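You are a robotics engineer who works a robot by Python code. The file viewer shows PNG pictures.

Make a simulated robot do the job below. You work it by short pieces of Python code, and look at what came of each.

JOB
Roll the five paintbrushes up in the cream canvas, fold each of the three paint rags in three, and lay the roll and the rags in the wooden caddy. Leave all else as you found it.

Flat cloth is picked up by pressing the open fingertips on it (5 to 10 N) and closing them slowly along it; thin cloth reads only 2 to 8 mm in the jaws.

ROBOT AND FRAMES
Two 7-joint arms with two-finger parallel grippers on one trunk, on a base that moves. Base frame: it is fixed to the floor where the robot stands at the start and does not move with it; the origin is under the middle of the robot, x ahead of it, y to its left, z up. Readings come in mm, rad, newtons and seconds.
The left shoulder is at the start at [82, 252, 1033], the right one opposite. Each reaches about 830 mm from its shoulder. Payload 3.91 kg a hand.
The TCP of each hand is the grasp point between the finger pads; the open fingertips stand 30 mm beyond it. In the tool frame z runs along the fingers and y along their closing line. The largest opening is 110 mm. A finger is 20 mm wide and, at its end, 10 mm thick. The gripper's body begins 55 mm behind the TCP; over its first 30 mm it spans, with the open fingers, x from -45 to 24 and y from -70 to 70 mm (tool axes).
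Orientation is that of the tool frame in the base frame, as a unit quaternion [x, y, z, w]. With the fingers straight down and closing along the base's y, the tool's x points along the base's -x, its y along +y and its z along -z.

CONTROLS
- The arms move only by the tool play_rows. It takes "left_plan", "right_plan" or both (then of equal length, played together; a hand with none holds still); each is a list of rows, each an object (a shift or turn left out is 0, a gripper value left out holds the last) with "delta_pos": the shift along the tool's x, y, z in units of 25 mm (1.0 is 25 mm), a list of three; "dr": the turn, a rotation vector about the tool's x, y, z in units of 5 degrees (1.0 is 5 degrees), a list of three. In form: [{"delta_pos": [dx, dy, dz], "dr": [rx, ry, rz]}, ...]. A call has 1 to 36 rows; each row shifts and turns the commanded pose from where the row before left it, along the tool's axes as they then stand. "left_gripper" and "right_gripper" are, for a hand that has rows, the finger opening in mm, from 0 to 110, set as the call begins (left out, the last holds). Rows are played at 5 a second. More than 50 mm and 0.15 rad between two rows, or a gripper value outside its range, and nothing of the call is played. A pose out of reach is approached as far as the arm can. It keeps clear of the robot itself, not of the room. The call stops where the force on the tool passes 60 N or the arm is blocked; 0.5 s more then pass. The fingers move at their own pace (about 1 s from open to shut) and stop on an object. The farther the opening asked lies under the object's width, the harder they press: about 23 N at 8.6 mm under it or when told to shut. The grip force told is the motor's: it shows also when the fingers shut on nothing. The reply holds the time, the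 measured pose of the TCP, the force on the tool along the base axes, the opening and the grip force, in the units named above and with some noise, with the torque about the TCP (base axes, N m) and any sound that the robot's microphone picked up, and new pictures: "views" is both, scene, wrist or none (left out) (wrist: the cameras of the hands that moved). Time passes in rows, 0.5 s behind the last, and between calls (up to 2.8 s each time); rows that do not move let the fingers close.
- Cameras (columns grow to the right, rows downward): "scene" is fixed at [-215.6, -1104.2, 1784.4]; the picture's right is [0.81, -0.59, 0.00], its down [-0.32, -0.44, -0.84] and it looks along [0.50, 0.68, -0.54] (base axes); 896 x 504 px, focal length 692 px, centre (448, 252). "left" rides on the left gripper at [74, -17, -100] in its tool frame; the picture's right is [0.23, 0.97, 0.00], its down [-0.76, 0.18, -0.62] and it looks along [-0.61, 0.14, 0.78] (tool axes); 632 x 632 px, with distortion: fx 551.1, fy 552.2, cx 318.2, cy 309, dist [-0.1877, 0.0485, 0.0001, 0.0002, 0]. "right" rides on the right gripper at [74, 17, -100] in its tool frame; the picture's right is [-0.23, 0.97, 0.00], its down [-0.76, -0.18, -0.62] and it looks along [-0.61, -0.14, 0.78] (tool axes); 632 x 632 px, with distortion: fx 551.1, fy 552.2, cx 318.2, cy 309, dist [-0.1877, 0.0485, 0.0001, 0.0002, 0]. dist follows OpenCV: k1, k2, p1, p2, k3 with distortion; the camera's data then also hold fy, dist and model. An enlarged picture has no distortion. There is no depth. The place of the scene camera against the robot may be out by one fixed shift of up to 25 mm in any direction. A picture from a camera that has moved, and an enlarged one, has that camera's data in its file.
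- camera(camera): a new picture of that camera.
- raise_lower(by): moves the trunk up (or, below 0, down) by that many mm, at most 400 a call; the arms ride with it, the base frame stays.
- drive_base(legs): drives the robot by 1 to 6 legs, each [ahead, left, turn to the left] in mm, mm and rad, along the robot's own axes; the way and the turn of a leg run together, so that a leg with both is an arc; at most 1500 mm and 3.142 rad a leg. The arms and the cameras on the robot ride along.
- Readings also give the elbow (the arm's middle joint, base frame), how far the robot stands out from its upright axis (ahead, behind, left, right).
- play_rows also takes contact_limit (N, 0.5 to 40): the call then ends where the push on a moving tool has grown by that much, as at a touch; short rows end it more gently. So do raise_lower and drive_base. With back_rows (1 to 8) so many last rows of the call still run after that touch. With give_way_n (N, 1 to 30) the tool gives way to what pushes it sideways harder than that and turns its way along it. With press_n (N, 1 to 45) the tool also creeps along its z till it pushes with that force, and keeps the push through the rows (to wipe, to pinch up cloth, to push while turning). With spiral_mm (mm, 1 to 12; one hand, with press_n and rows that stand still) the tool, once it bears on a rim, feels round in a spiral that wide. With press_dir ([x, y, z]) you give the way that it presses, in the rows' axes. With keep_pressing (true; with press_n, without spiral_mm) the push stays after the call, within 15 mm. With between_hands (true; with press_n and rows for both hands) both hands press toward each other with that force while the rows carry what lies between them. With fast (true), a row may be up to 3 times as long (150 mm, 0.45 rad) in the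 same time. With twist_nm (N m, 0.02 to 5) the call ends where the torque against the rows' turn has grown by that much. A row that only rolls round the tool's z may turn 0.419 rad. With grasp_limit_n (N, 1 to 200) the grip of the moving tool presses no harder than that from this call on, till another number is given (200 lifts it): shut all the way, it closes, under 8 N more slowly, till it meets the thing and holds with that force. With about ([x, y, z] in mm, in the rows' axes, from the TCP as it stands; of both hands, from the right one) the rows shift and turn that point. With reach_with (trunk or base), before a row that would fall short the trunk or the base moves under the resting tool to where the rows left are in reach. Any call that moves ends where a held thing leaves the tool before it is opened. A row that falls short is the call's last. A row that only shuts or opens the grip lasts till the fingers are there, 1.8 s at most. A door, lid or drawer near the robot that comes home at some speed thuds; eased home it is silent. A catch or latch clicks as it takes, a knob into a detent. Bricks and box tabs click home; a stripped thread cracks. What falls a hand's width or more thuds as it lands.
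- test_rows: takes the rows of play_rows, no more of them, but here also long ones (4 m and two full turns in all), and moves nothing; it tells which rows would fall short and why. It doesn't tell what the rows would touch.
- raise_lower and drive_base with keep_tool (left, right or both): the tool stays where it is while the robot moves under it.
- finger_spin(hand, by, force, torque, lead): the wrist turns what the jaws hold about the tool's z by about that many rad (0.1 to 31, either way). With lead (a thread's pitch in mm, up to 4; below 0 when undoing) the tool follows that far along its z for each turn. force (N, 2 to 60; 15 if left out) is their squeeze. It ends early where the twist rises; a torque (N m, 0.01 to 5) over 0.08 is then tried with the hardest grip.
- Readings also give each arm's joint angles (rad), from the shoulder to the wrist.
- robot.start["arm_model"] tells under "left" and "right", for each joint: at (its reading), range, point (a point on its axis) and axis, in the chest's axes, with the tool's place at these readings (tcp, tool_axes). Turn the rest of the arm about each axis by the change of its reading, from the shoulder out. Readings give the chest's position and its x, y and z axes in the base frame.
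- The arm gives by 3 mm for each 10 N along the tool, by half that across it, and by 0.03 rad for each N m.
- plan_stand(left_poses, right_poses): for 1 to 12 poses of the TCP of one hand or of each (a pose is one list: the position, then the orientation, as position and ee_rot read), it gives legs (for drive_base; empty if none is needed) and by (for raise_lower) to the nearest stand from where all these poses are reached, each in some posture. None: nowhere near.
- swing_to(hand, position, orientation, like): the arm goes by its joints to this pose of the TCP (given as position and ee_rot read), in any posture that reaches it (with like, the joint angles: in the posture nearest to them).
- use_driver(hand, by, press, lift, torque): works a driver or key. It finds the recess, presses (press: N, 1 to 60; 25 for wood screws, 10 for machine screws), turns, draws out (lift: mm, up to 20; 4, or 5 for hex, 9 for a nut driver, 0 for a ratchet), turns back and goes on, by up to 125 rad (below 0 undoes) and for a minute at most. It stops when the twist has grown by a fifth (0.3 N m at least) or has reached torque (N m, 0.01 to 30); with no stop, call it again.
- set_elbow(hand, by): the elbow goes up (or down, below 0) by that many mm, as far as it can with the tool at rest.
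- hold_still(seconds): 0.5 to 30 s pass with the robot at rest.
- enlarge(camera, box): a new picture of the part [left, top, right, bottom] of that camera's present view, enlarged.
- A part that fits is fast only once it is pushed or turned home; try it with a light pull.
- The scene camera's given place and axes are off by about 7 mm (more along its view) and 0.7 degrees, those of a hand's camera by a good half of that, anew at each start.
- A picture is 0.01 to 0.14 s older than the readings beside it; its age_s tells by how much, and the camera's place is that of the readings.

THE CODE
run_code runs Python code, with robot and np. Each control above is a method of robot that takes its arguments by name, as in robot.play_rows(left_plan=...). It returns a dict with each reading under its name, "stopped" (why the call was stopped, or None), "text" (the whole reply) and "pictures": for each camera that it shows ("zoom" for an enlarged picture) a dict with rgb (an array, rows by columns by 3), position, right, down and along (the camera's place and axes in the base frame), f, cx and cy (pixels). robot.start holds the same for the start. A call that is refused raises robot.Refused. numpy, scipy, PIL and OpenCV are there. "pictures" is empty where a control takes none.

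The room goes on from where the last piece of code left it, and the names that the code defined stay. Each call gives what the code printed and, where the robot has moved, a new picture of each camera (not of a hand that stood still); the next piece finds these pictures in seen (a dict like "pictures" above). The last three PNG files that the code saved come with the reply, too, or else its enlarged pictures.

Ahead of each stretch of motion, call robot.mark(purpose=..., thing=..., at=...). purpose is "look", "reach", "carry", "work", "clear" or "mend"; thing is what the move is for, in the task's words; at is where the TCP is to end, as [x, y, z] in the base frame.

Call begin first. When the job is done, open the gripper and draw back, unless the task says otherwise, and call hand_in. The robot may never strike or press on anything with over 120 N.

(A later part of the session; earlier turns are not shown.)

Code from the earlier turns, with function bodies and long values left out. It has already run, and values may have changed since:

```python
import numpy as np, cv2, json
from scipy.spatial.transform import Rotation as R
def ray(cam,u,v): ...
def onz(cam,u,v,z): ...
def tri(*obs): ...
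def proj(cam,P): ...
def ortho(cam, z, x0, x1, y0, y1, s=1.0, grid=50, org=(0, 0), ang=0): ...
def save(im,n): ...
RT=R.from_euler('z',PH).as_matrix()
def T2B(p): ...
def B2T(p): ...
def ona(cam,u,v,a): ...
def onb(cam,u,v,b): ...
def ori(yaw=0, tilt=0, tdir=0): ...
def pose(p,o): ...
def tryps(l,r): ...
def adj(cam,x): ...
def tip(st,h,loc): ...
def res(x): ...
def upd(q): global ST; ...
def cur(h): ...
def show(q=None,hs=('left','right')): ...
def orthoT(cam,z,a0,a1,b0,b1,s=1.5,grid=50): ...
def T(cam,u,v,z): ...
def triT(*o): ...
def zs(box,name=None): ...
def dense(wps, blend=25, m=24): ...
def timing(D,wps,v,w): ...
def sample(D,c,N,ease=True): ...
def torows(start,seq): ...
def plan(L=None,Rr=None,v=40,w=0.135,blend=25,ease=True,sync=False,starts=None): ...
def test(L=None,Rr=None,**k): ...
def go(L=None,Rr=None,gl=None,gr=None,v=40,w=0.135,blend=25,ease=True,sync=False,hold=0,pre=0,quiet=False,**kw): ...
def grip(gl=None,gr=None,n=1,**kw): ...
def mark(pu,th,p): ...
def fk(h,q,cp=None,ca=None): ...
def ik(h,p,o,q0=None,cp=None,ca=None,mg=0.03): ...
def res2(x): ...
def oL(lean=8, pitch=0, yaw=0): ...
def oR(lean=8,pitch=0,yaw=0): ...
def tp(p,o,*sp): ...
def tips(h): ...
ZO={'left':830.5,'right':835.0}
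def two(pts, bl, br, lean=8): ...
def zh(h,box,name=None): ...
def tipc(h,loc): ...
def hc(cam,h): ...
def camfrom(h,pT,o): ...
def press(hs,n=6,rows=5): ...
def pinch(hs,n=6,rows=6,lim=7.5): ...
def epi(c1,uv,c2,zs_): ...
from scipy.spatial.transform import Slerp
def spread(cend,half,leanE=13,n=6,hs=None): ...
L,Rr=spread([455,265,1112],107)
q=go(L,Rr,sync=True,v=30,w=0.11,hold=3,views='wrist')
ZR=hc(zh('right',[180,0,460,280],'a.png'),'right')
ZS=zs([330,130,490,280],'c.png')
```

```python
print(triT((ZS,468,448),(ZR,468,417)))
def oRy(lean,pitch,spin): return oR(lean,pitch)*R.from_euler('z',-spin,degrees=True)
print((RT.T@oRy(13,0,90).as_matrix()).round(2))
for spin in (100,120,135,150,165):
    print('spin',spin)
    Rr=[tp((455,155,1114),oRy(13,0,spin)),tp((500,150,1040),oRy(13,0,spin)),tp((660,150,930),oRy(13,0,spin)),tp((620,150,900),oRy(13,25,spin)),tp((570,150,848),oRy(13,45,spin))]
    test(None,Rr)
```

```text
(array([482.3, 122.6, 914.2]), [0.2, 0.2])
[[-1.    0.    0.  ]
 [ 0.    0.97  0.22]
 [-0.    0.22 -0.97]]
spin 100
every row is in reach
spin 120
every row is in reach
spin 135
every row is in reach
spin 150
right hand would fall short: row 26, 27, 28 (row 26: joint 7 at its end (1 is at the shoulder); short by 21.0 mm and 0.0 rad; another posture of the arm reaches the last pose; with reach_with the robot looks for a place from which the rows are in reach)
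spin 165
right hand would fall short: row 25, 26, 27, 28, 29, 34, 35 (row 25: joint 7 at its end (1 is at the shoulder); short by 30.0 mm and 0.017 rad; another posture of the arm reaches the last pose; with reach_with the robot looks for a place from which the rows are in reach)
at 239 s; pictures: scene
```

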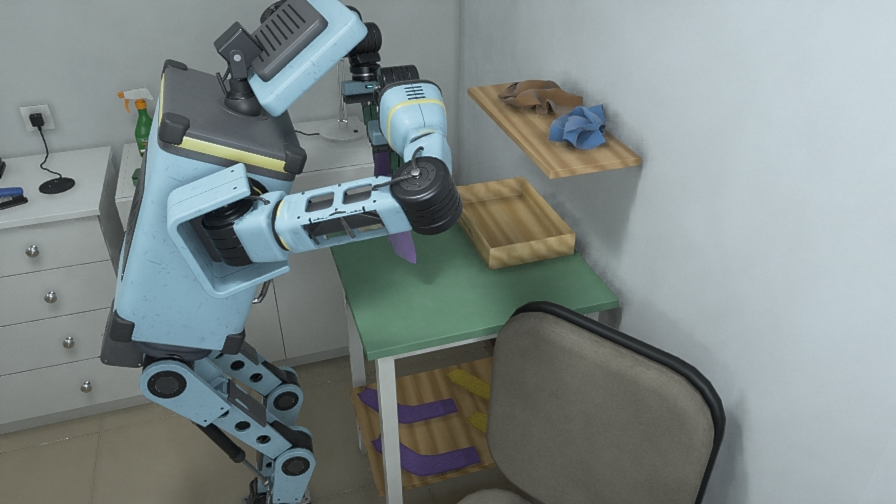

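```python
L=[tp((450,374,1075),oL(10))];Rr=[tp((450,157,1080),oRy(10,0,135))]
mark('work','purple rag: untwist and lower',L[-1][0])
q=go(L,Rr,sync=True,w=0.145,hold=3,views='wrist')
CL=hc(q['pictures']['left'],'left');CR=hc(q['pictures']['right'],'right')
ZS=zs([330,130,490,280],'c.png')
```

```text
left T [ 449.9  379.6 1105.8] z [-0.0, -0.18, -0.98] x [0.0, -0.98, 0.18] F [ 0.2  0.5 -0.1] w 1.7 gf 23.4 elb [ 323.  695. 1291.] q [2.615, 0.892, -1.843, 2.19, -1.072, 1.367, -0.34]
right T [ 449.8  151.8 1108.8] z [-0.0, 0.17, -0.98] x [-0.71, -0.7, -0.12] F [ 0.3  0.4 -0.6] w 2.7 gf 23.3 elb [ 443. -171. 1188.] q [2.037, 0.452, -1.187, 2.047, -1.347, 1.733, -2.286]
at 244 s; pictures: scene, right, left, c.png
```

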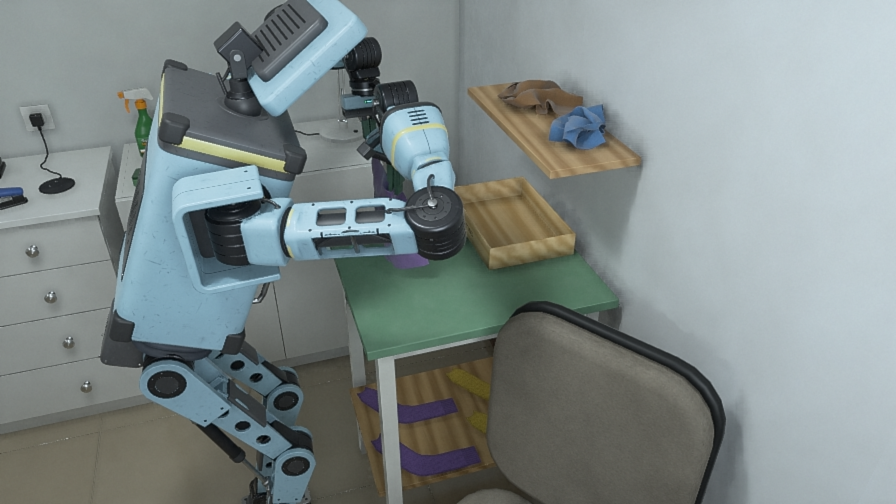

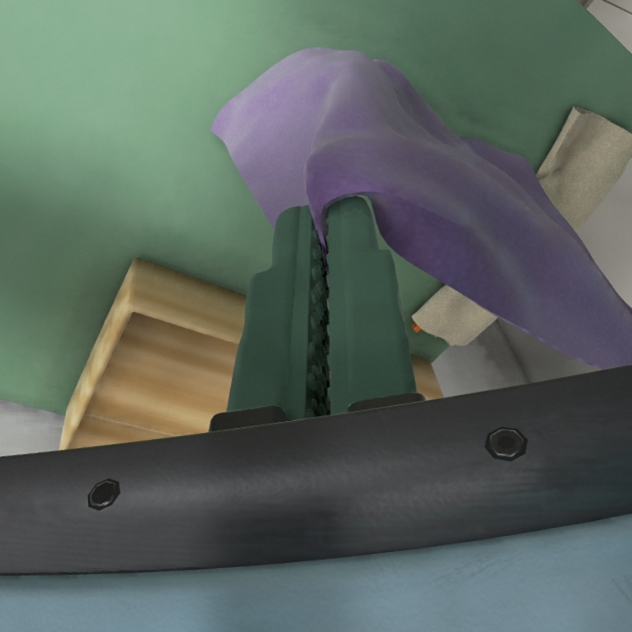

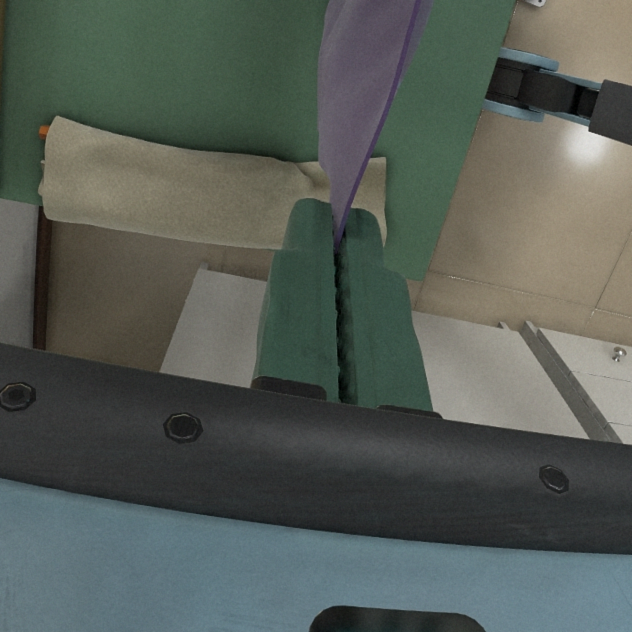

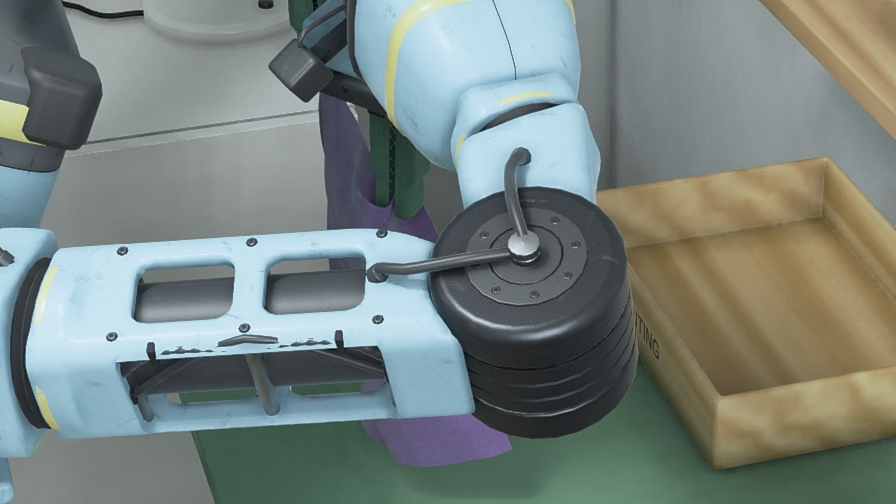

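```python
def two2(pts,bl,br,lean=10,spin=135):
    return ([tp((p[0],bl,ZO['left']+p[1]),oL(lean,p[2]),*p[3:]) for p in pts],[tp((p[0],br,ZO['right']+p[1]),oRy(lean,p[2],spin),*p[3:]) for p in pts])
L,Rr=two2([(455,225,0),(530,165,5),(605,118,12),(660,92,18)],378,150)
test(L,Rr,sync=True)
mark('work','purple rag: lay flat',L[-1][0])
q=go(L,Rr,sync=True,v=22,hold=2,views='wrist')
CL=hc(q['pictures']['left'],'left');CR=hc(q['pictures']['right'],'right')
ZS=zs([330,170,530,320],'c.png')
```

```text
every row is in reach
left T [650.7 381.4 949.6] z [0.3, -0.17, -0.94] x [-0.06, -0.99, 0.16] F [-0.1 -2.2  0. ] w 1.7 gf 22.8 elb [ 402.  640. 1218.] q [2.236, 0.67, -2.018, 1.71, -1.606, 0.944, -0.546]
right T [650.8 147.  956. ] z [0.31, 0.17, -0.94] x [-0.63, -0.7, -0.34] F [-0.2  3.  -0.4] w 2.7 gf 22.8 elb [ 445. -156. 1112.] q [1.813, 0.412, -1.414, 1.593, -1.951, 1.37, -2.784]
at 247 s; pictures: scene, right, left, c.png
```

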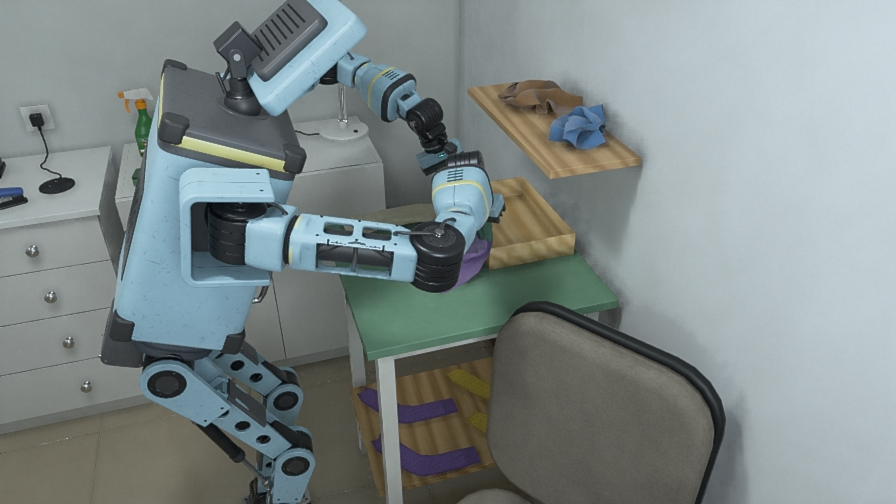

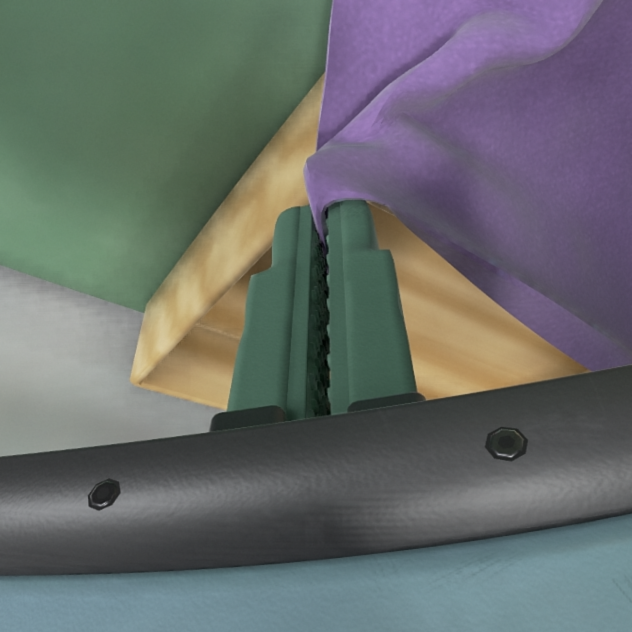

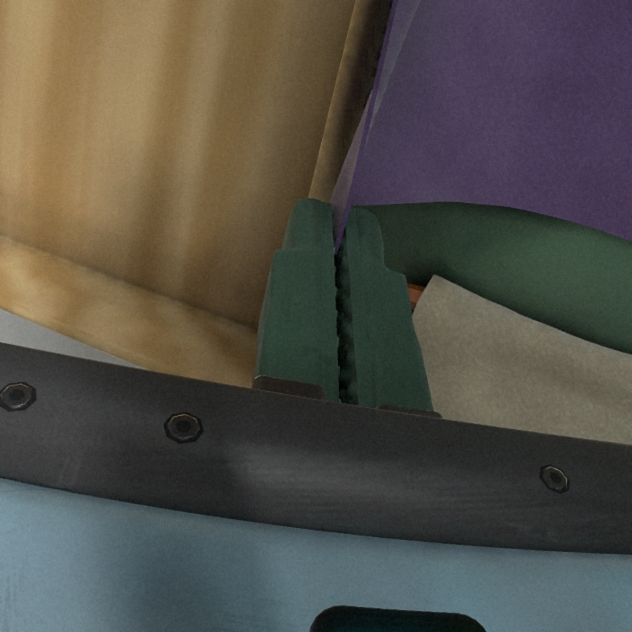

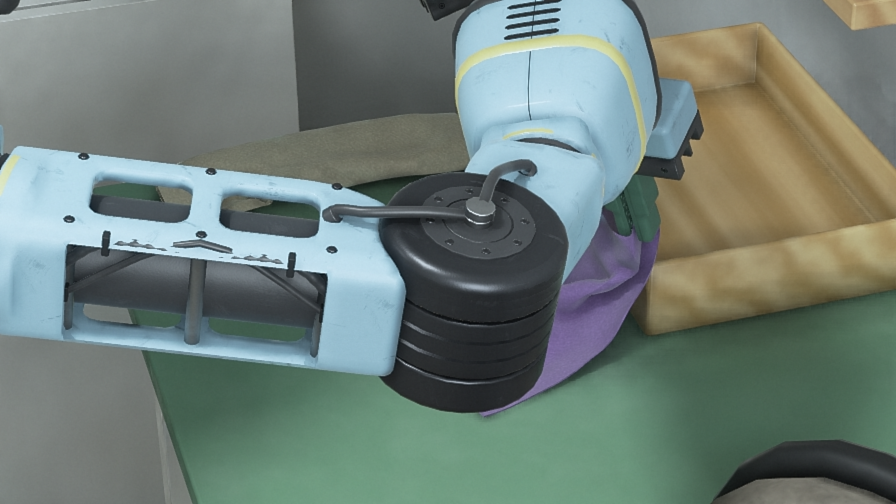

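```python
print(T(ZS,481,415,835), T(ZS,540,392,836))
print([T(CL,u,v,833) for u,v in [(631,240),(580,222),(520,208)]])
print([T(CL,u,v,850) for u,v in [(435,275),(631,355),(415,290)]])
Z=zs([400,250,520,310],'c.png')
```

```text
[531.3 103.4 835. ] [577.  115.2 836. ]
[array([554.8, 371. , 833. ]), array([577.2, 370.8, 833. ]), array([602.1, 373.1, 833. ])]
[array([626.8, 405.8, 850. ]), array([539.6, 411.8, 850. ]), array([632.5, 414.8, 850. ])]
at 247 s; pictures: c.png
```

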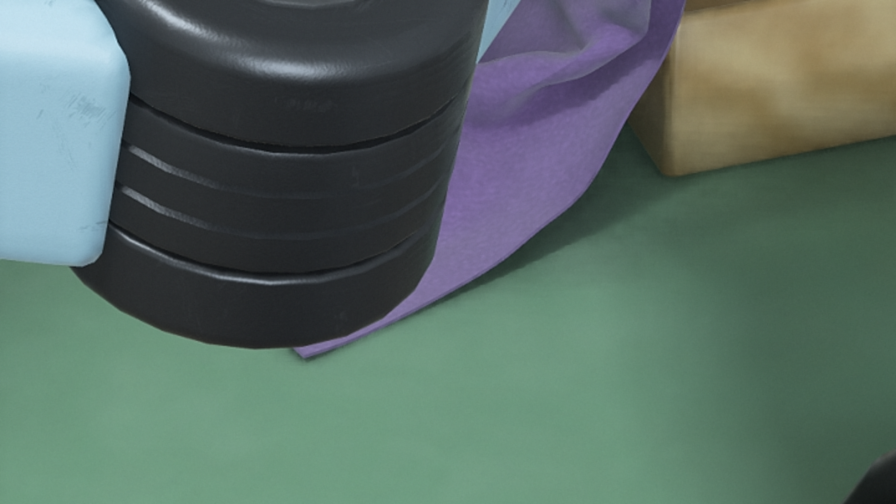

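```python
L,Rr=two2([(618,82,4)],375,149)
mark('work','purple rag: fold first third',L[-1][0])
q=go(L,Rr,sync=True,v=20,hold=1,views='wrist')
CL=hc(q['pictures']['left'],'left');CR=hc(q['pictures']['right'],'right')
ZS=zs([380,220,540,310],'c.png')
```

```text
left T [615.4 380.  941.7] z [0.07, -0.18, -0.98] x [-0.01, -0.98, 0.18] F [-0.4 -3.6 -0.2] w 1.7 gf 23.5 elb [ 406.  636. 1211.] q [2.206, 0.661, -1.979, 1.667, -1.368, 1.1, -0.646]
right T [616.1 143.7 947.1] z [0.07, 0.18, -0.98] x [-0.7, -0.7, -0.18] F [ 0.1  4.7 -0.4] w 2.7 gf 23.3 elb [ 444. -153. 1107.] q [1.794, 0.405, -1.382, 1.553, -1.74, 1.482, -2.81]
at 248 s; pictures: scene, right, left, c.png
```

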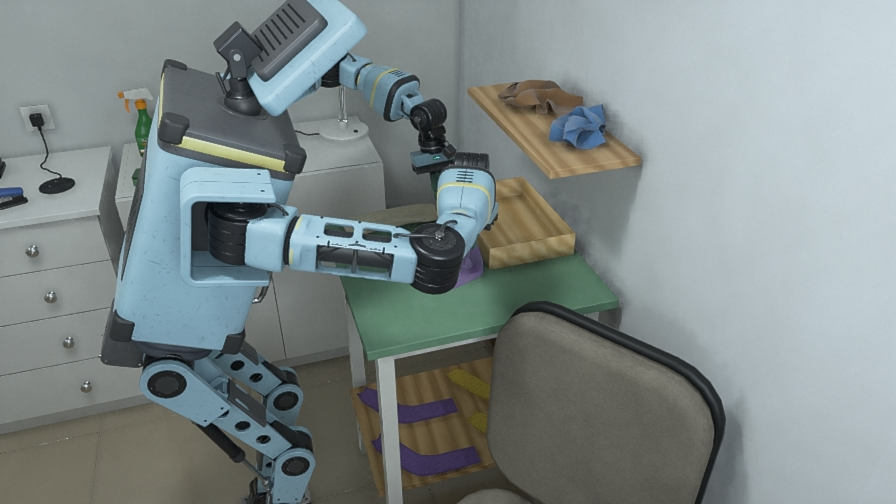

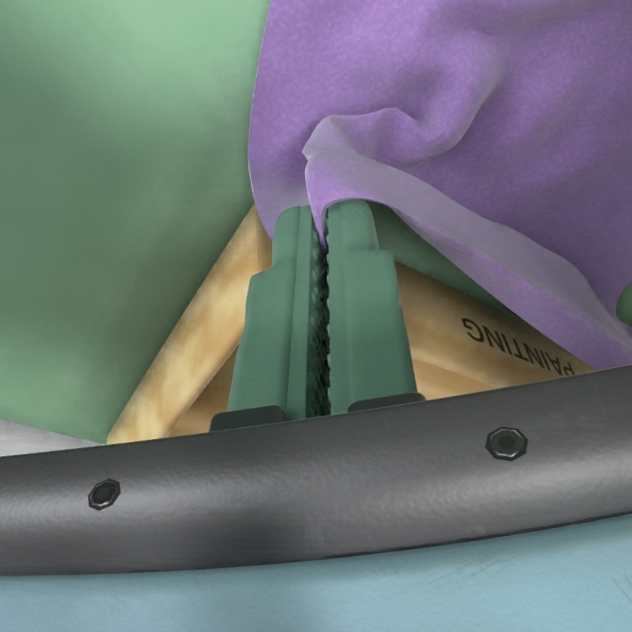

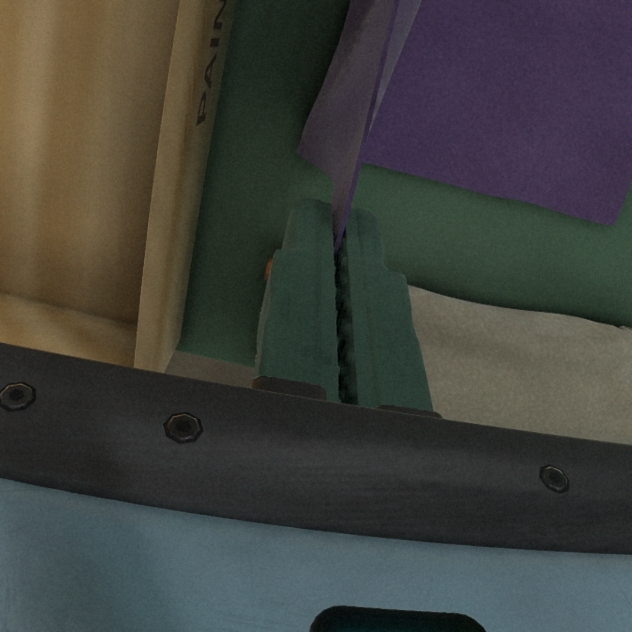

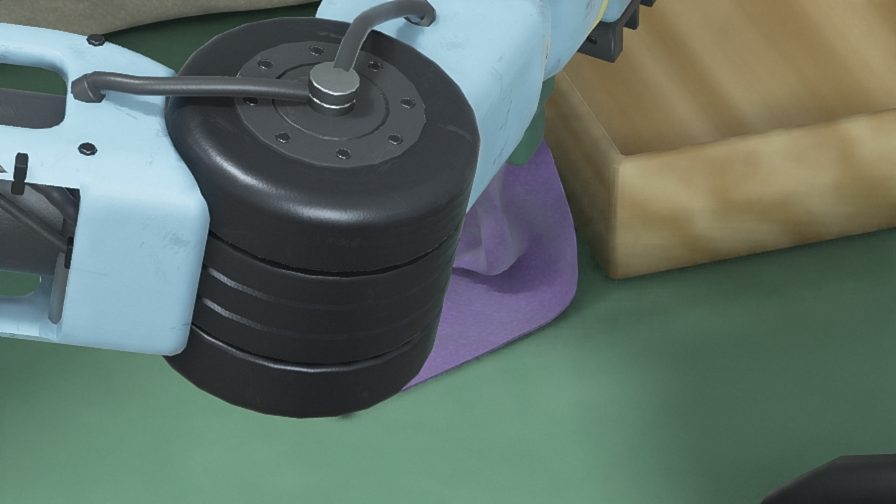

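```python
print([T(CL,u,v,831) for u,v in [(612,226),(631,188),(490,194),(365,162)]])
print([T(ZS,u,v,835) for u,v in [(400,392),(480,357),(545,325)]])
print([T(CR,u,v,836) for u,v in [(270,0),(255,90),(249,150)]])
print(tips('left'),tips('right'))
print(triT((CL,299,152),(CL,299,152)) if 0 else onb(CL,299,152,372))
```

```text
[array([492.3, 368.3, 831. ]), array([491.2, 350.1, 831. ]), array([550.8, 369.5, 831. ]), array([604.9, 369.7, 831. ])]
[array([560.5, 108.3, 835. ]), array([599.4, 121.6, 835. ]), array([632.7, 135. , 835. ])]
[array([592.8, 121.2, 836. ]), array([624.6, 132.9, 836. ]), array([648.6, 143.1, 836. ])]
[617.44 374.73 912.25] [618.18 149.15 917.66]
[631.77 372.   831.1 ]
at 248 s; pictures: none, as the robot has not moved
```

```python
def two3(pts,bl,br,lean=10,dr=(0,0)):
    # pts: (a,h,pitch[,spin of right]); dr: offset (a,h) of right tips
    return ([tp((p[0],bl,ZO['left']+p[1]),oL(lean,p[2])) for p in pts],[tp((p[0]+dr[0],br,ZO['right']+p[1]+dr[1]),oRy(lean,p[2],p[3] if len(p)>3 else 0)) for p in pts])
L,Rr=two3([(560,165,2,70),(470,250,0,0)],374,148,dr=(0,-8))
test(L,Rr,sync=True)
mark('mend','purple rag: lift to lay it straight',L[-1][0])
q=go(L,Rr,sync=True,w=0.145,hold=2,views='wrist')
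CL=hc(q['pictures']['left'],'left');CR=hc(q['pictures']['right'],'right')
ZS=zs([330,170,530,320],'c.png')
```

```text
every row is in reach
left T [ 471.4  379.8 1111.4] z [-0.01, -0.17, -0.99] x [0.0, -0.99, 0.17] F [ 0.   0.5 -0.2] w 1.7 gf 23.2 elb [ 332.  687. 1292.] q [2.592, 0.859, -1.834, 2.105, -1.072, 1.396, -0.386]
right T [ 470.3  142.8 1106.9] z [-0.01, 0.17, -0.99] x [-0.0, 0.99, 0.17] F [ 0.1  0.1 -0.5] w 2.7 gf 23.4 elb [ 438. -179. 1195.] q [2.063, 0.482, -1.232, 1.995, -1.346, 1.712, -0.014]
at 252 s; pictures: scene, right, left, c.png
```

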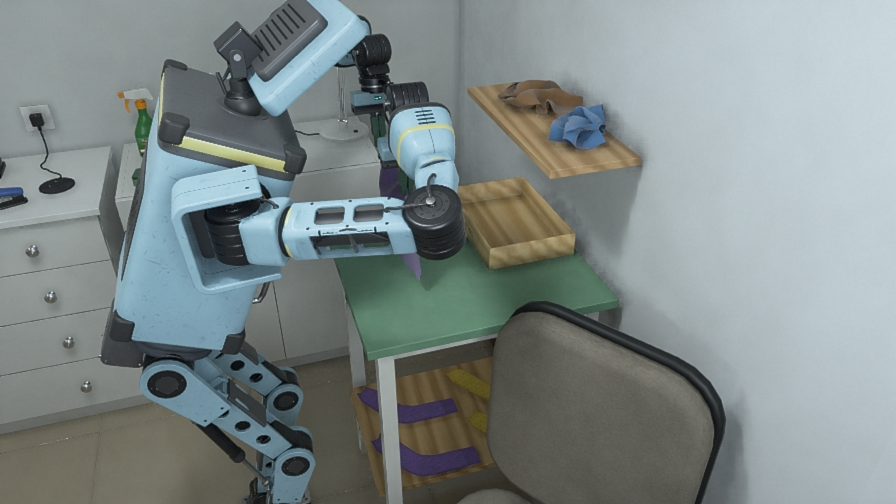

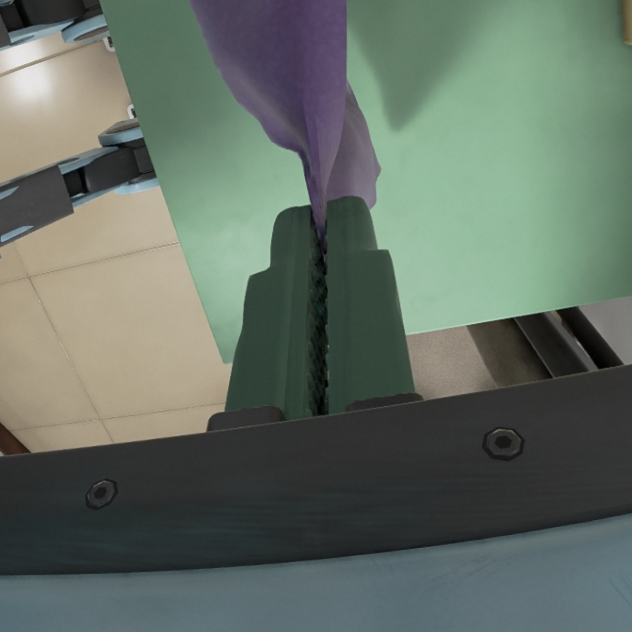

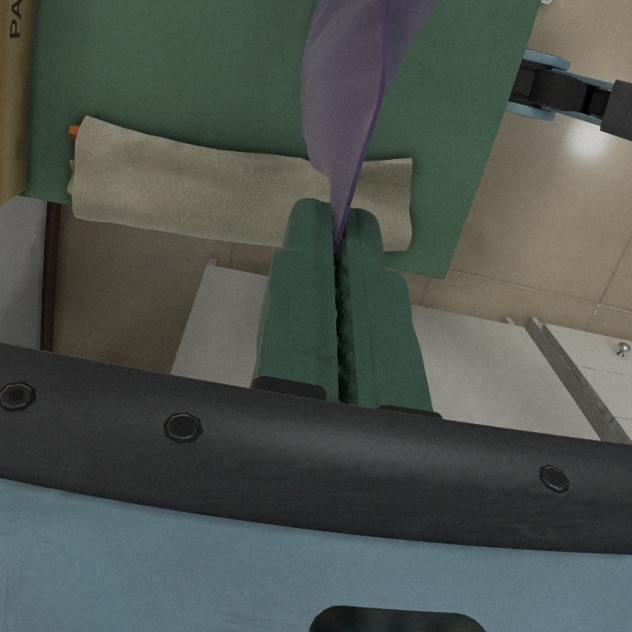

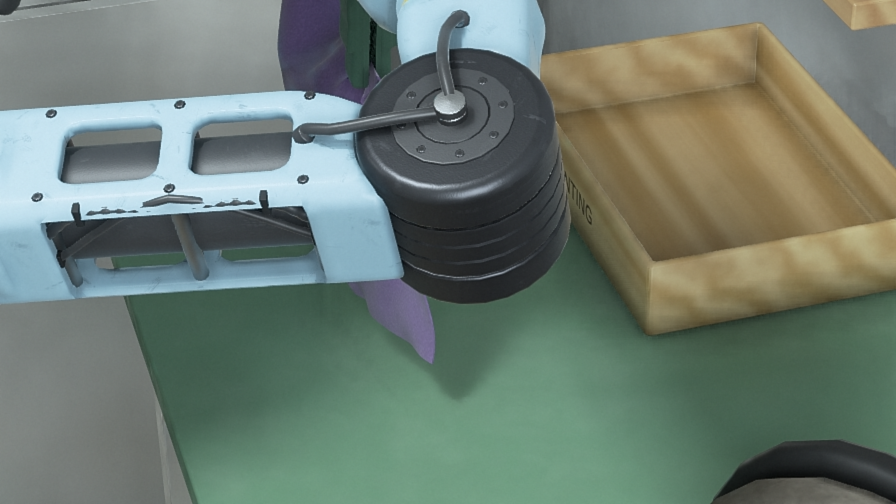

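```python
print(onb(ZS,433,363,112))
pts=[(468,222,0),(530,168,4),(605,120,12),(655,95,18)]
L,Rr=two3(pts,377,144,dr=(0,-16))
Rr[2]=tp((598,144,ZO['right']+120-14),oR(10,12));Rr[3]=tp((644,144,ZO['right']+95-12),oR(10,18))
mark('work','purple rag: lay flat',L[-1][0])
q=go(L,Rr,sync=True,v=22,quiet=False,hold=1)
ZS=zs([380,220,540,310],'b.png')
L,Rr=two3([(612,80,4)],376,145,dr=(0,-8))
mark('work','purple rag: fold first third',L[-1][0])
q=go(L,Rr,sync=True,v=20,hold=1,views='wrist')
CL=hc(q['pictures']['left'],'left');CR=hc(q['pictures']['right'],'right')
ZS2=zs([380,220,540,310],'c.png')
```

```text
[500.84 112.   878.16]
left T [645.8 381.1 954.2] z [0.31, -0.17, -0.93] x [-0.06, -0.98, 0.16] F [0.1 0.3 0.2] w 1.7 gf 23.4 elb [ 400.  642. 1222.] q [2.257, 0.681, -2.028, 1.738, -1.607, 0.942, -0.524]
right T [635.9 138.1 947.4] z [0.31, 0.17, -0.93] x [-0.05, 0.98, 0.17] F [-0.5  0.  -0.3] w 2.7 gf 22.8 elb [ 440. -171. 1116.] q [1.831, 0.461, -1.468, 1.676, -1.948, 1.337, -0.368]
left T [609.9 381.5 940.3] z [0.07, -0.17, -0.98] x [-0.01, -0.99, 0.17] F [0.3 0.2 0.1] w 1.7 gf 23.4 elb [ 404.  639. 1213.] q [2.22, 0.67, -1.995, 1.696, -1.379, 1.089, -0.628]
right T [609.7 139.7 937.3] z [0.06, 0.17, -0.98] x [-0.01, 0.99, 0.17] F [ 0.3 -0.  -0.4] w 2.7 gf 22.5 elb [ 443. -160. 1110.] q [1.813, 0.424, -1.436, 1.581, -1.721, 1.447, -0.436]
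at 257 s; pictures: scene, right, left, b.png, c.png
```

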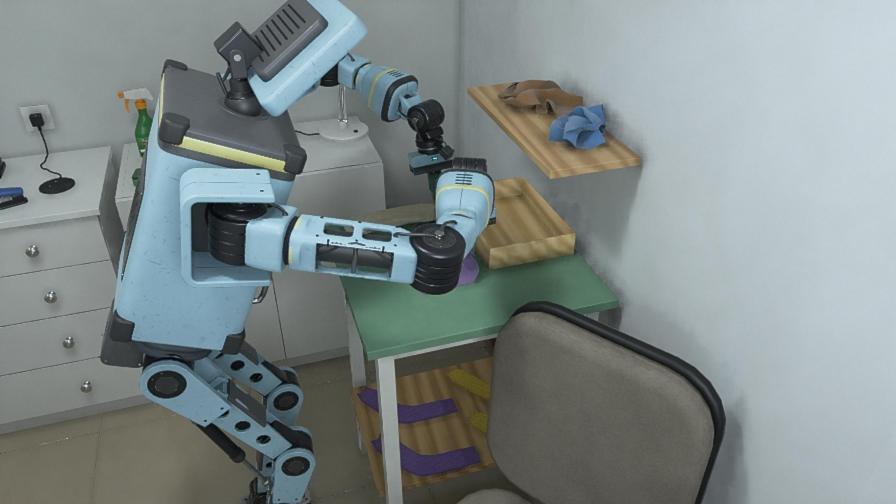

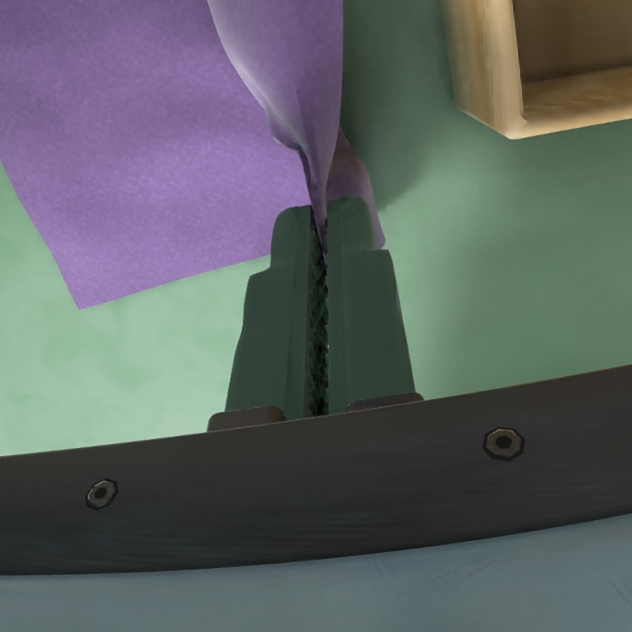

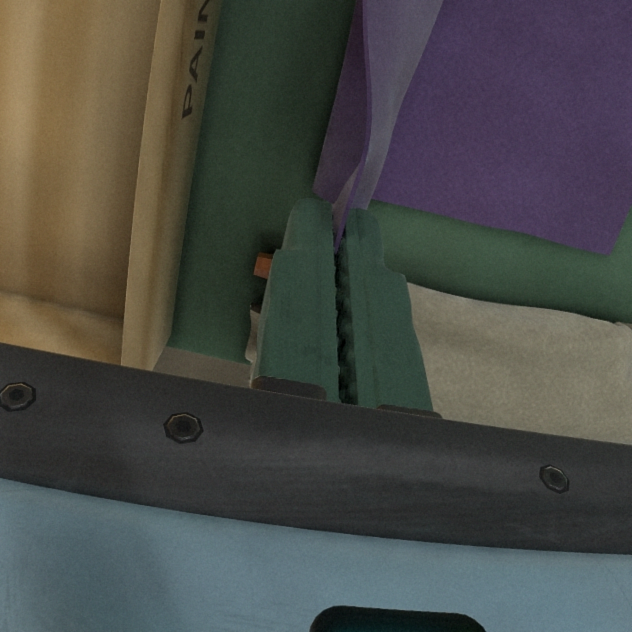

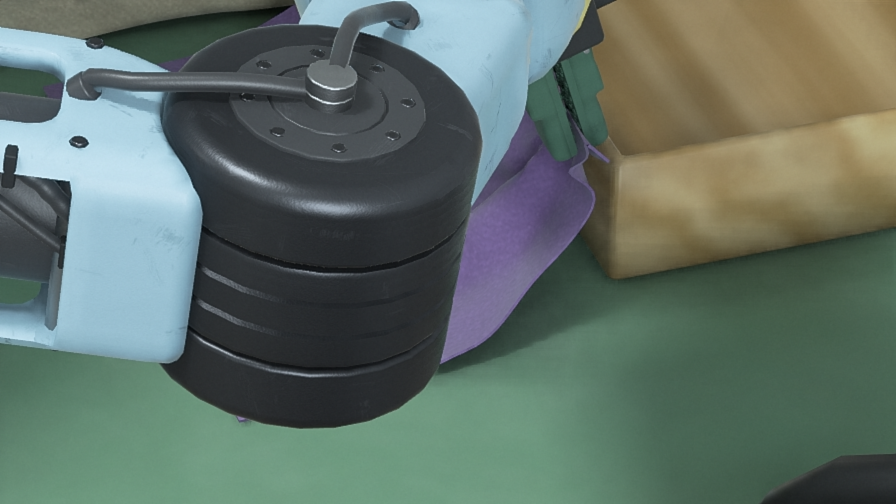

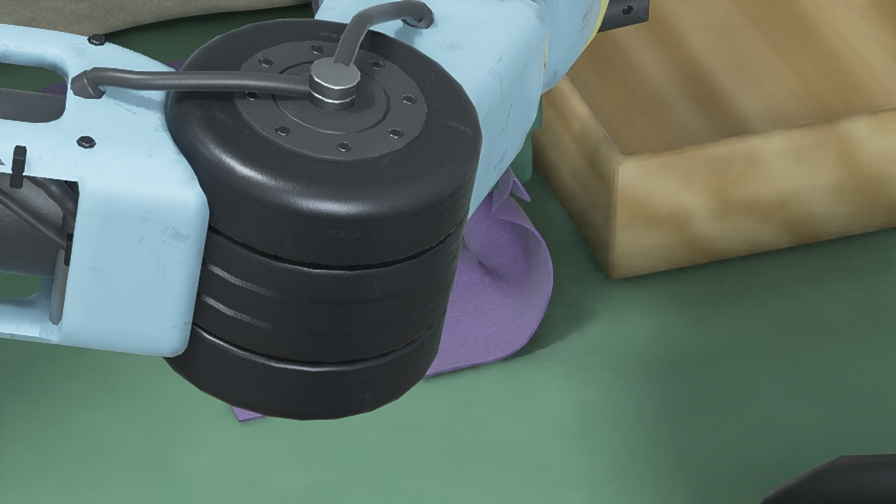

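```python
print([T(CL,u,v,831) for u,v in [(611,254),(631,215),(490,227),(375,200),(313,190)]])
print([T(CR,u,v,836) for u,v in [(80,309),(0,165),(170,283),(268,255),(385,247)]])
print([T(ZS2,u,v,835) for u,v in [(240,421),(430,375),(505,360)]])
print(tips('left'),tips('right'))
print([onb(ZS2,u,v,112).round() for u,v in [(505,360),(535,335),(552,280),(540,235),(512,197),(530,200)]])
print([onb(ZS,u,v,112).round() for u,v in [(440,363),(487,338),(530,283),(580,230),(594,200),(586,165),(609,162)]])
```

```text
[array([483.2, 382.3, 831. ]), array([482.2, 363.1, 831. ]), array([541.5, 384.9, 831. ]), array([592.1, 385.7, 831. ]), array([617.9, 387.7, 831. ])]
[array([493. , 110.6, 836. ]), array([485.8, 180.4, 836. ]), array([537.8, 112.7, 836. ]), array([582.3, 115.1, 836. ]), array([630.4, 107.3, 836. ])]
[array([493.2, 108.9, 835. ]), array([575.8, 115.8, 835. ]), array([608.5, 116.5, 835. ])]
[612.   376.31 910.83] [611.6  144.85 907.81]
[array([607., 112., 838.]), array([620., 112., 848.]), array([626., 112., 874.]), array([620., 112., 897.]), array([608., 112., 918.]), array([615., 112., 915.])]
[array([579., 112., 843.]), array([599., 112., 851.]), array([617., 112., 874.]), array([637., 112., 896.]), array([643., 112., 909.]), array([639., 112., 927.]), array([648., 112., 926.])]
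at 257 s; pictures: none, as the robot has not moved
```

```python
pts=[(598,55,20),(587,30,37),(583,15,45)]
L,Rr=two3(pts,378,144,dr=(12,0))
test(L,Rr,sync=True)
mark('work','purple rag: fold first third',L[-1][0])
q=go(L,Rr,sync=True,v=14,w=0.11,hold=1,views='wrist')
CL=hc(q['pictures']['left'],'left');CR=hc(q['pictures']['right'],'right')
ZS2=zs([380,220,540,310],'c.png')
```

```text
every row is in reach
left T [561.5 383.3 866. ] z [0.69, -0.18, -0.7] x [-0.12, -0.98, 0.13] F [ 0.1  0.9 -0.1] w 1.7 gf 22.9 elb [ 369.  686. 1137.] q [1.941, 0.846, -2.101, 2.203, -2.857, 1.018, 0.257]
right T [574.2 139.2 871.3] z [0.7, 0.17, -0.7] x [-0.12, 0.99, 0.12] F [-0.   0.1  0. ] w 2.7 gf 23.4 elb [ 409. -196. 1049.] q [1.611, 0.545, -1.676, 2.054, -2.801, 1.311, 0.068]
at 260 s; pictures: scene, right, left, c.png
```

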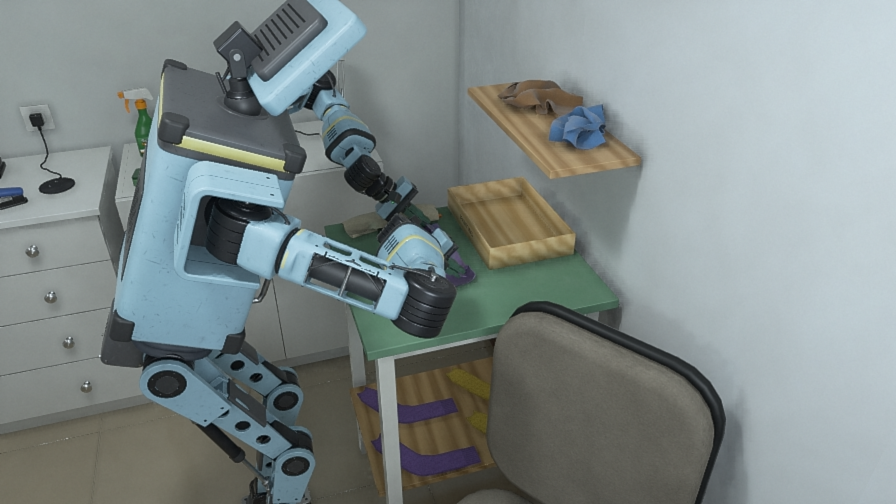

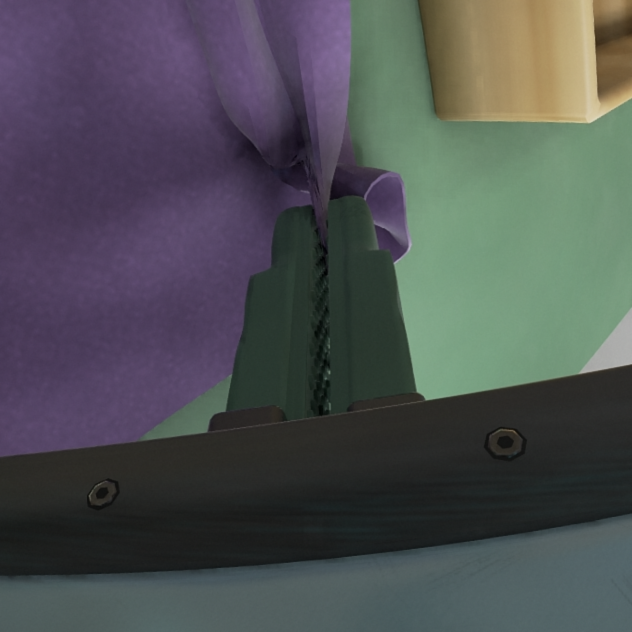

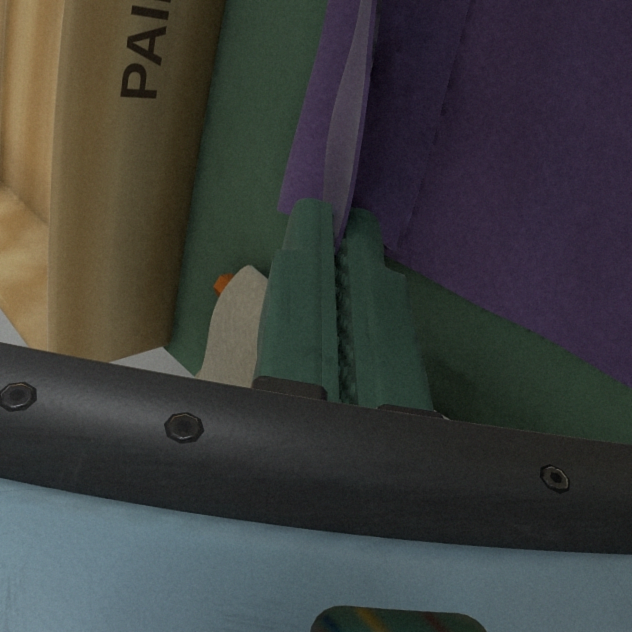

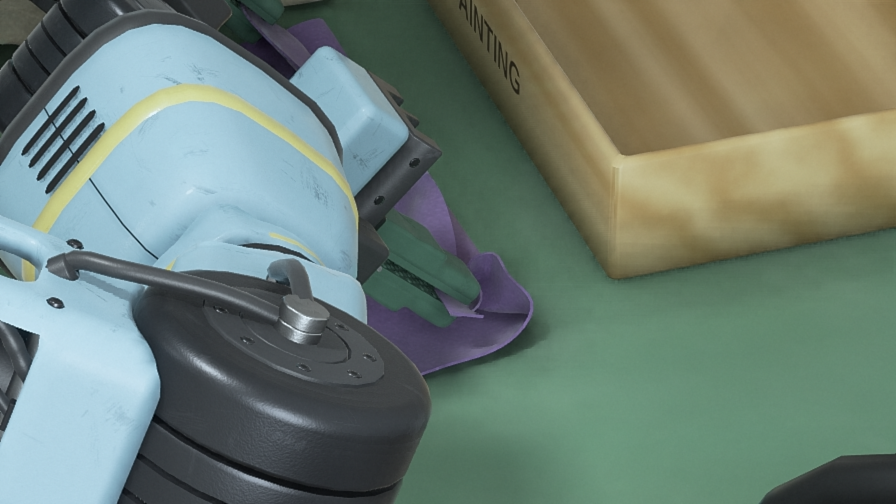

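```python
print('far',[T(CL,u,v,834) for u,v in [(279,210),(328,0)]])
print('near',[T(CL,u,v,833) for u,v in [(405,255),(470,0)]])
print('hem',[T(CL,u,v,831) for u,v in [(631,385),(500,318),(390,260)]])
print('R far',[T(CR,u,v,840) for u,v in [(352,0),(352,150),(410,240)]],'near',[T(CR,u,v,840) for u,v in [(183,0),(265,165)]],'hem',[T(CR,u,v,836) for u,v in [(140,440),(225,382)]])
ZL=hc(zh('left',[240,20,520,300],'a.png'),'left')
ZR=hc(zh('right',[170,0,450,280],'b.png'),'right')
Z=zs([440,245,500,295],'c.png')
```

```text
far [array([613. , 384.2, 834. ]), array([611.8, 319.5, 834. ])]
near [array([564.9, 378.4, 833. ]), array([568.4, 312.4, 833. ])]
hem [array([499.2, 380.7, 831. ]), array([534.4, 382.1, 831. ]), array([570.1, 382.7, 831. ])]
R far [array([631.9, 201.2, 840. ]), array([619.3, 159.7, 840. ]), array([637.3, 122.3, 840. ])] near [array([578. , 209.5, 840. ]), array([587.8, 165.7, 840. ])] hem [array([529.2, 112.8, 836. ]), array([557.6, 113.2, 836. ])]
at 260 s; pictures: a.png, b.png, c.png
```

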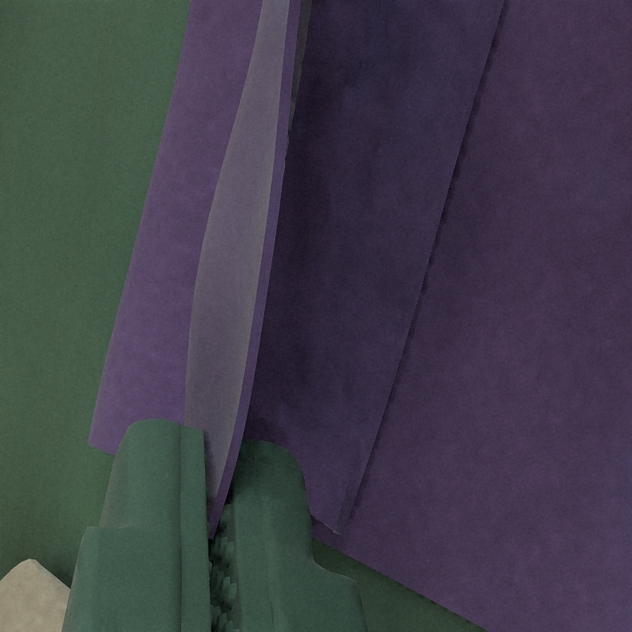

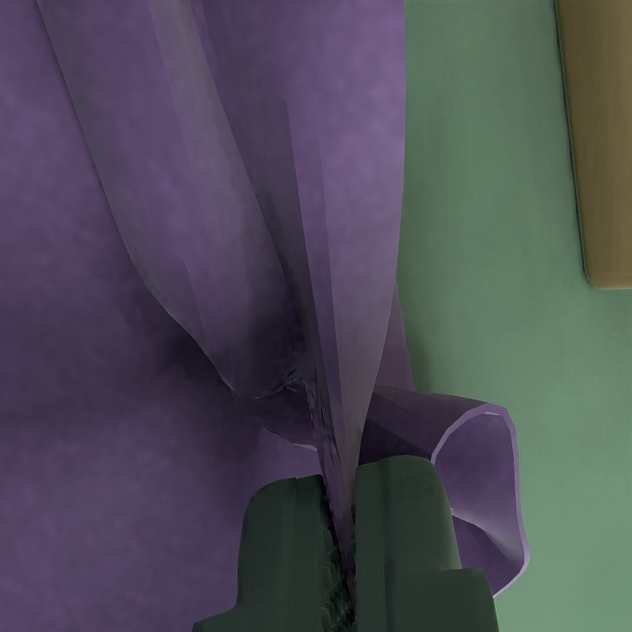

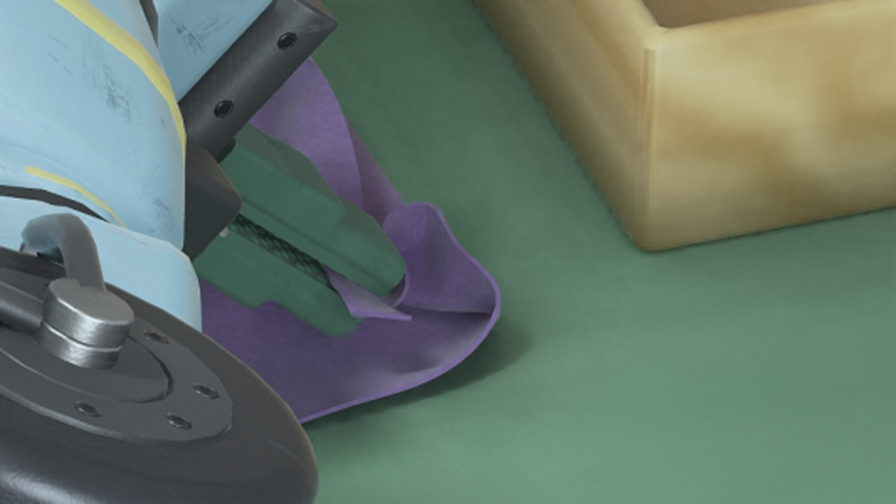

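```python
def arcpts(ac,r,hend=14,sgn=-1,pit=(12,25,38,45,45)):
    # taut arc about a crease at ac
    th_end=np.degrees(np.arccos(hend/r));out=[]
    for th,p in zip((-5,15,38,58,th_end),pit):
        out.append((ac+sgn*r*np.sin(np.radians(th)),r*np.cos(np.radians(th)),p))
    return out
def lw(pts,b,lean=10): return [tp((p[0],b,ZO['left']+p[1]),oL(lean,p[2])) for p in pts]
def rw(pts,b,lean=10): return [tp((p[0],b,ZO['right']+p[1]),oR(lean,p[2])) for p in pts]
L=lw([(608,66,28),(640,88,14),(653,76,12),(646,62,12)],378)
Rr=rw([(618,58,28),(648,78,14),(661,66,12),(655,53,12)],144)
mark('mend','purple rag: pull the pleat out',L[-1][0])
q=go(L,Rr,sync=True,v=16,w=0.12,blend=10,hold=1,views='wrist')
CL=hc(q['pictures']['left'],'left');CR=hc(q['pictures']['right'],'right')
ZS2=zs([380,220,540,310],'c.png')
```

```text
left T [640.  382.8 921.8] z [0.21, -0.17, -0.96] x [-0.04, -0.99, 0.17] F [0.1 0.6 0.3] w 1.7 gf 22.8 elb [ 408.  632. 1213.] q [2.218, 0.641, -2.072, 1.669, -1.501, 0.935, -0.602]
right T [648.9 139.  917.2] z [0.21, 0.18, -0.96] x [-0.04, 0.98, 0.17] F [ 0.   0.3 -0.3] w 2.7 gf 23.2 elb [ 444. -154. 1106.] q [1.801, 0.408, -1.485, 1.515, -1.854, 1.316, -0.48]
at 262 s; pictures: scene, right, left, c.png
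```

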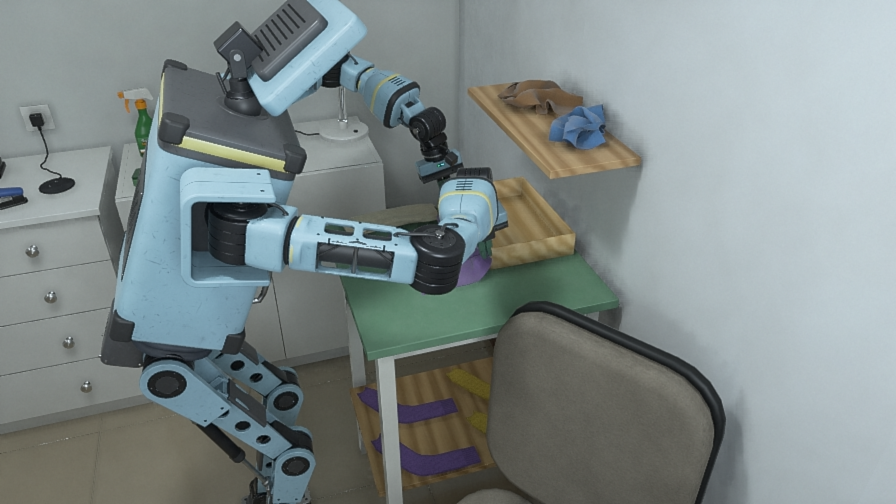

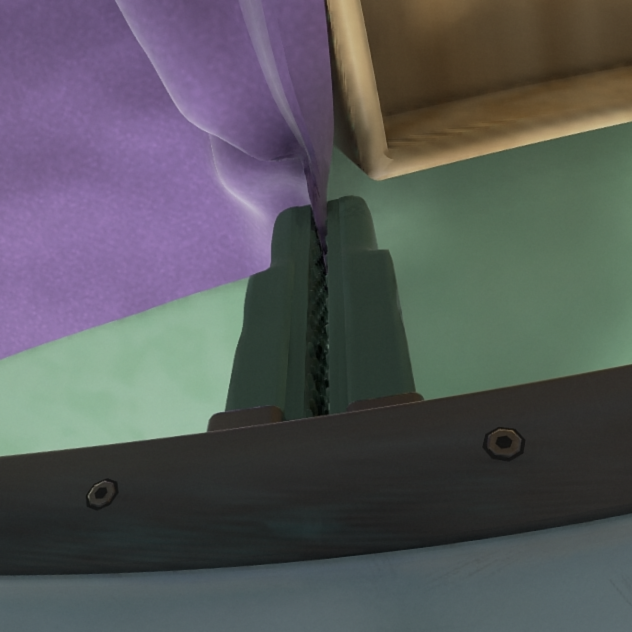

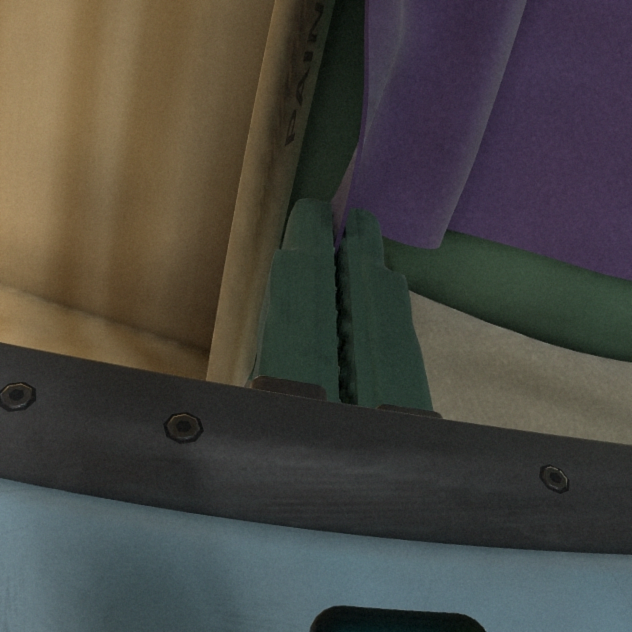

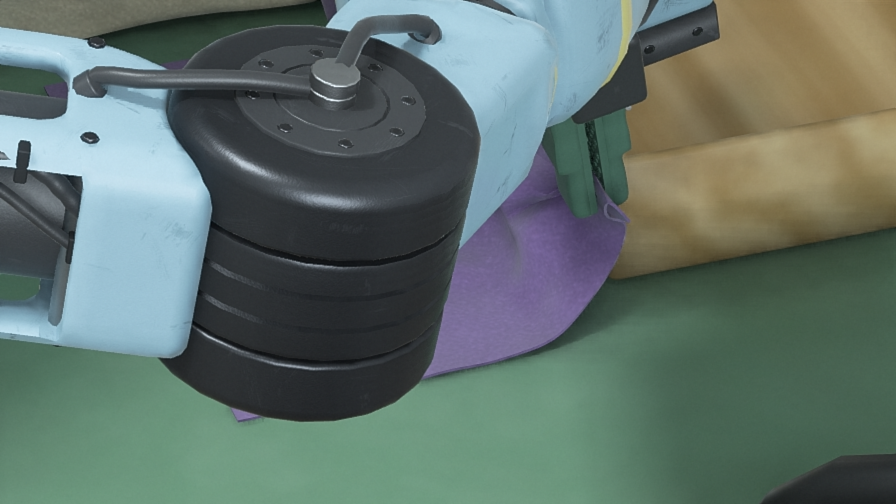

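```python
ZL=hc(zh('left',[300,100,540,340],'a.png'),'left')
ZR=hc(zh('right',[120,50,400,330],'b.png'),'right')
Z=zs([440,235,510,295],'c.png')
print([onb(CL,u,v,384).round() for u,v in [(631,278),(447,232),(440,247),(385,240)]])
print([T(CL,u,v,831) for u,v in [(631,278),(447,232)]])
print([onb(ZS2,u,v,113).round() for u,v in [(240,421),(430,377),(545,347),(585,300),(620,255),(627,218),(605,215),(612,203)]])
```

```text
[array([531., 384., 827.]), array([609., 384., 840.]), array([612., 384., 859.]), array([630., 384., 867.])]
[array([533.4, 382.8, 831. ]), array([607.8, 386.6, 831. ])]
[array([494., 113., 832.]), array([575., 113., 836.]), array([624., 113., 840.]), array([641., 113., 860.]), array([656., 113., 880.]), array([658., 113., 897.]), array([648., 113., 900.]), array([651., 113., 906.])]
at 262 s; pictures: a.png, b.png, c.png
```

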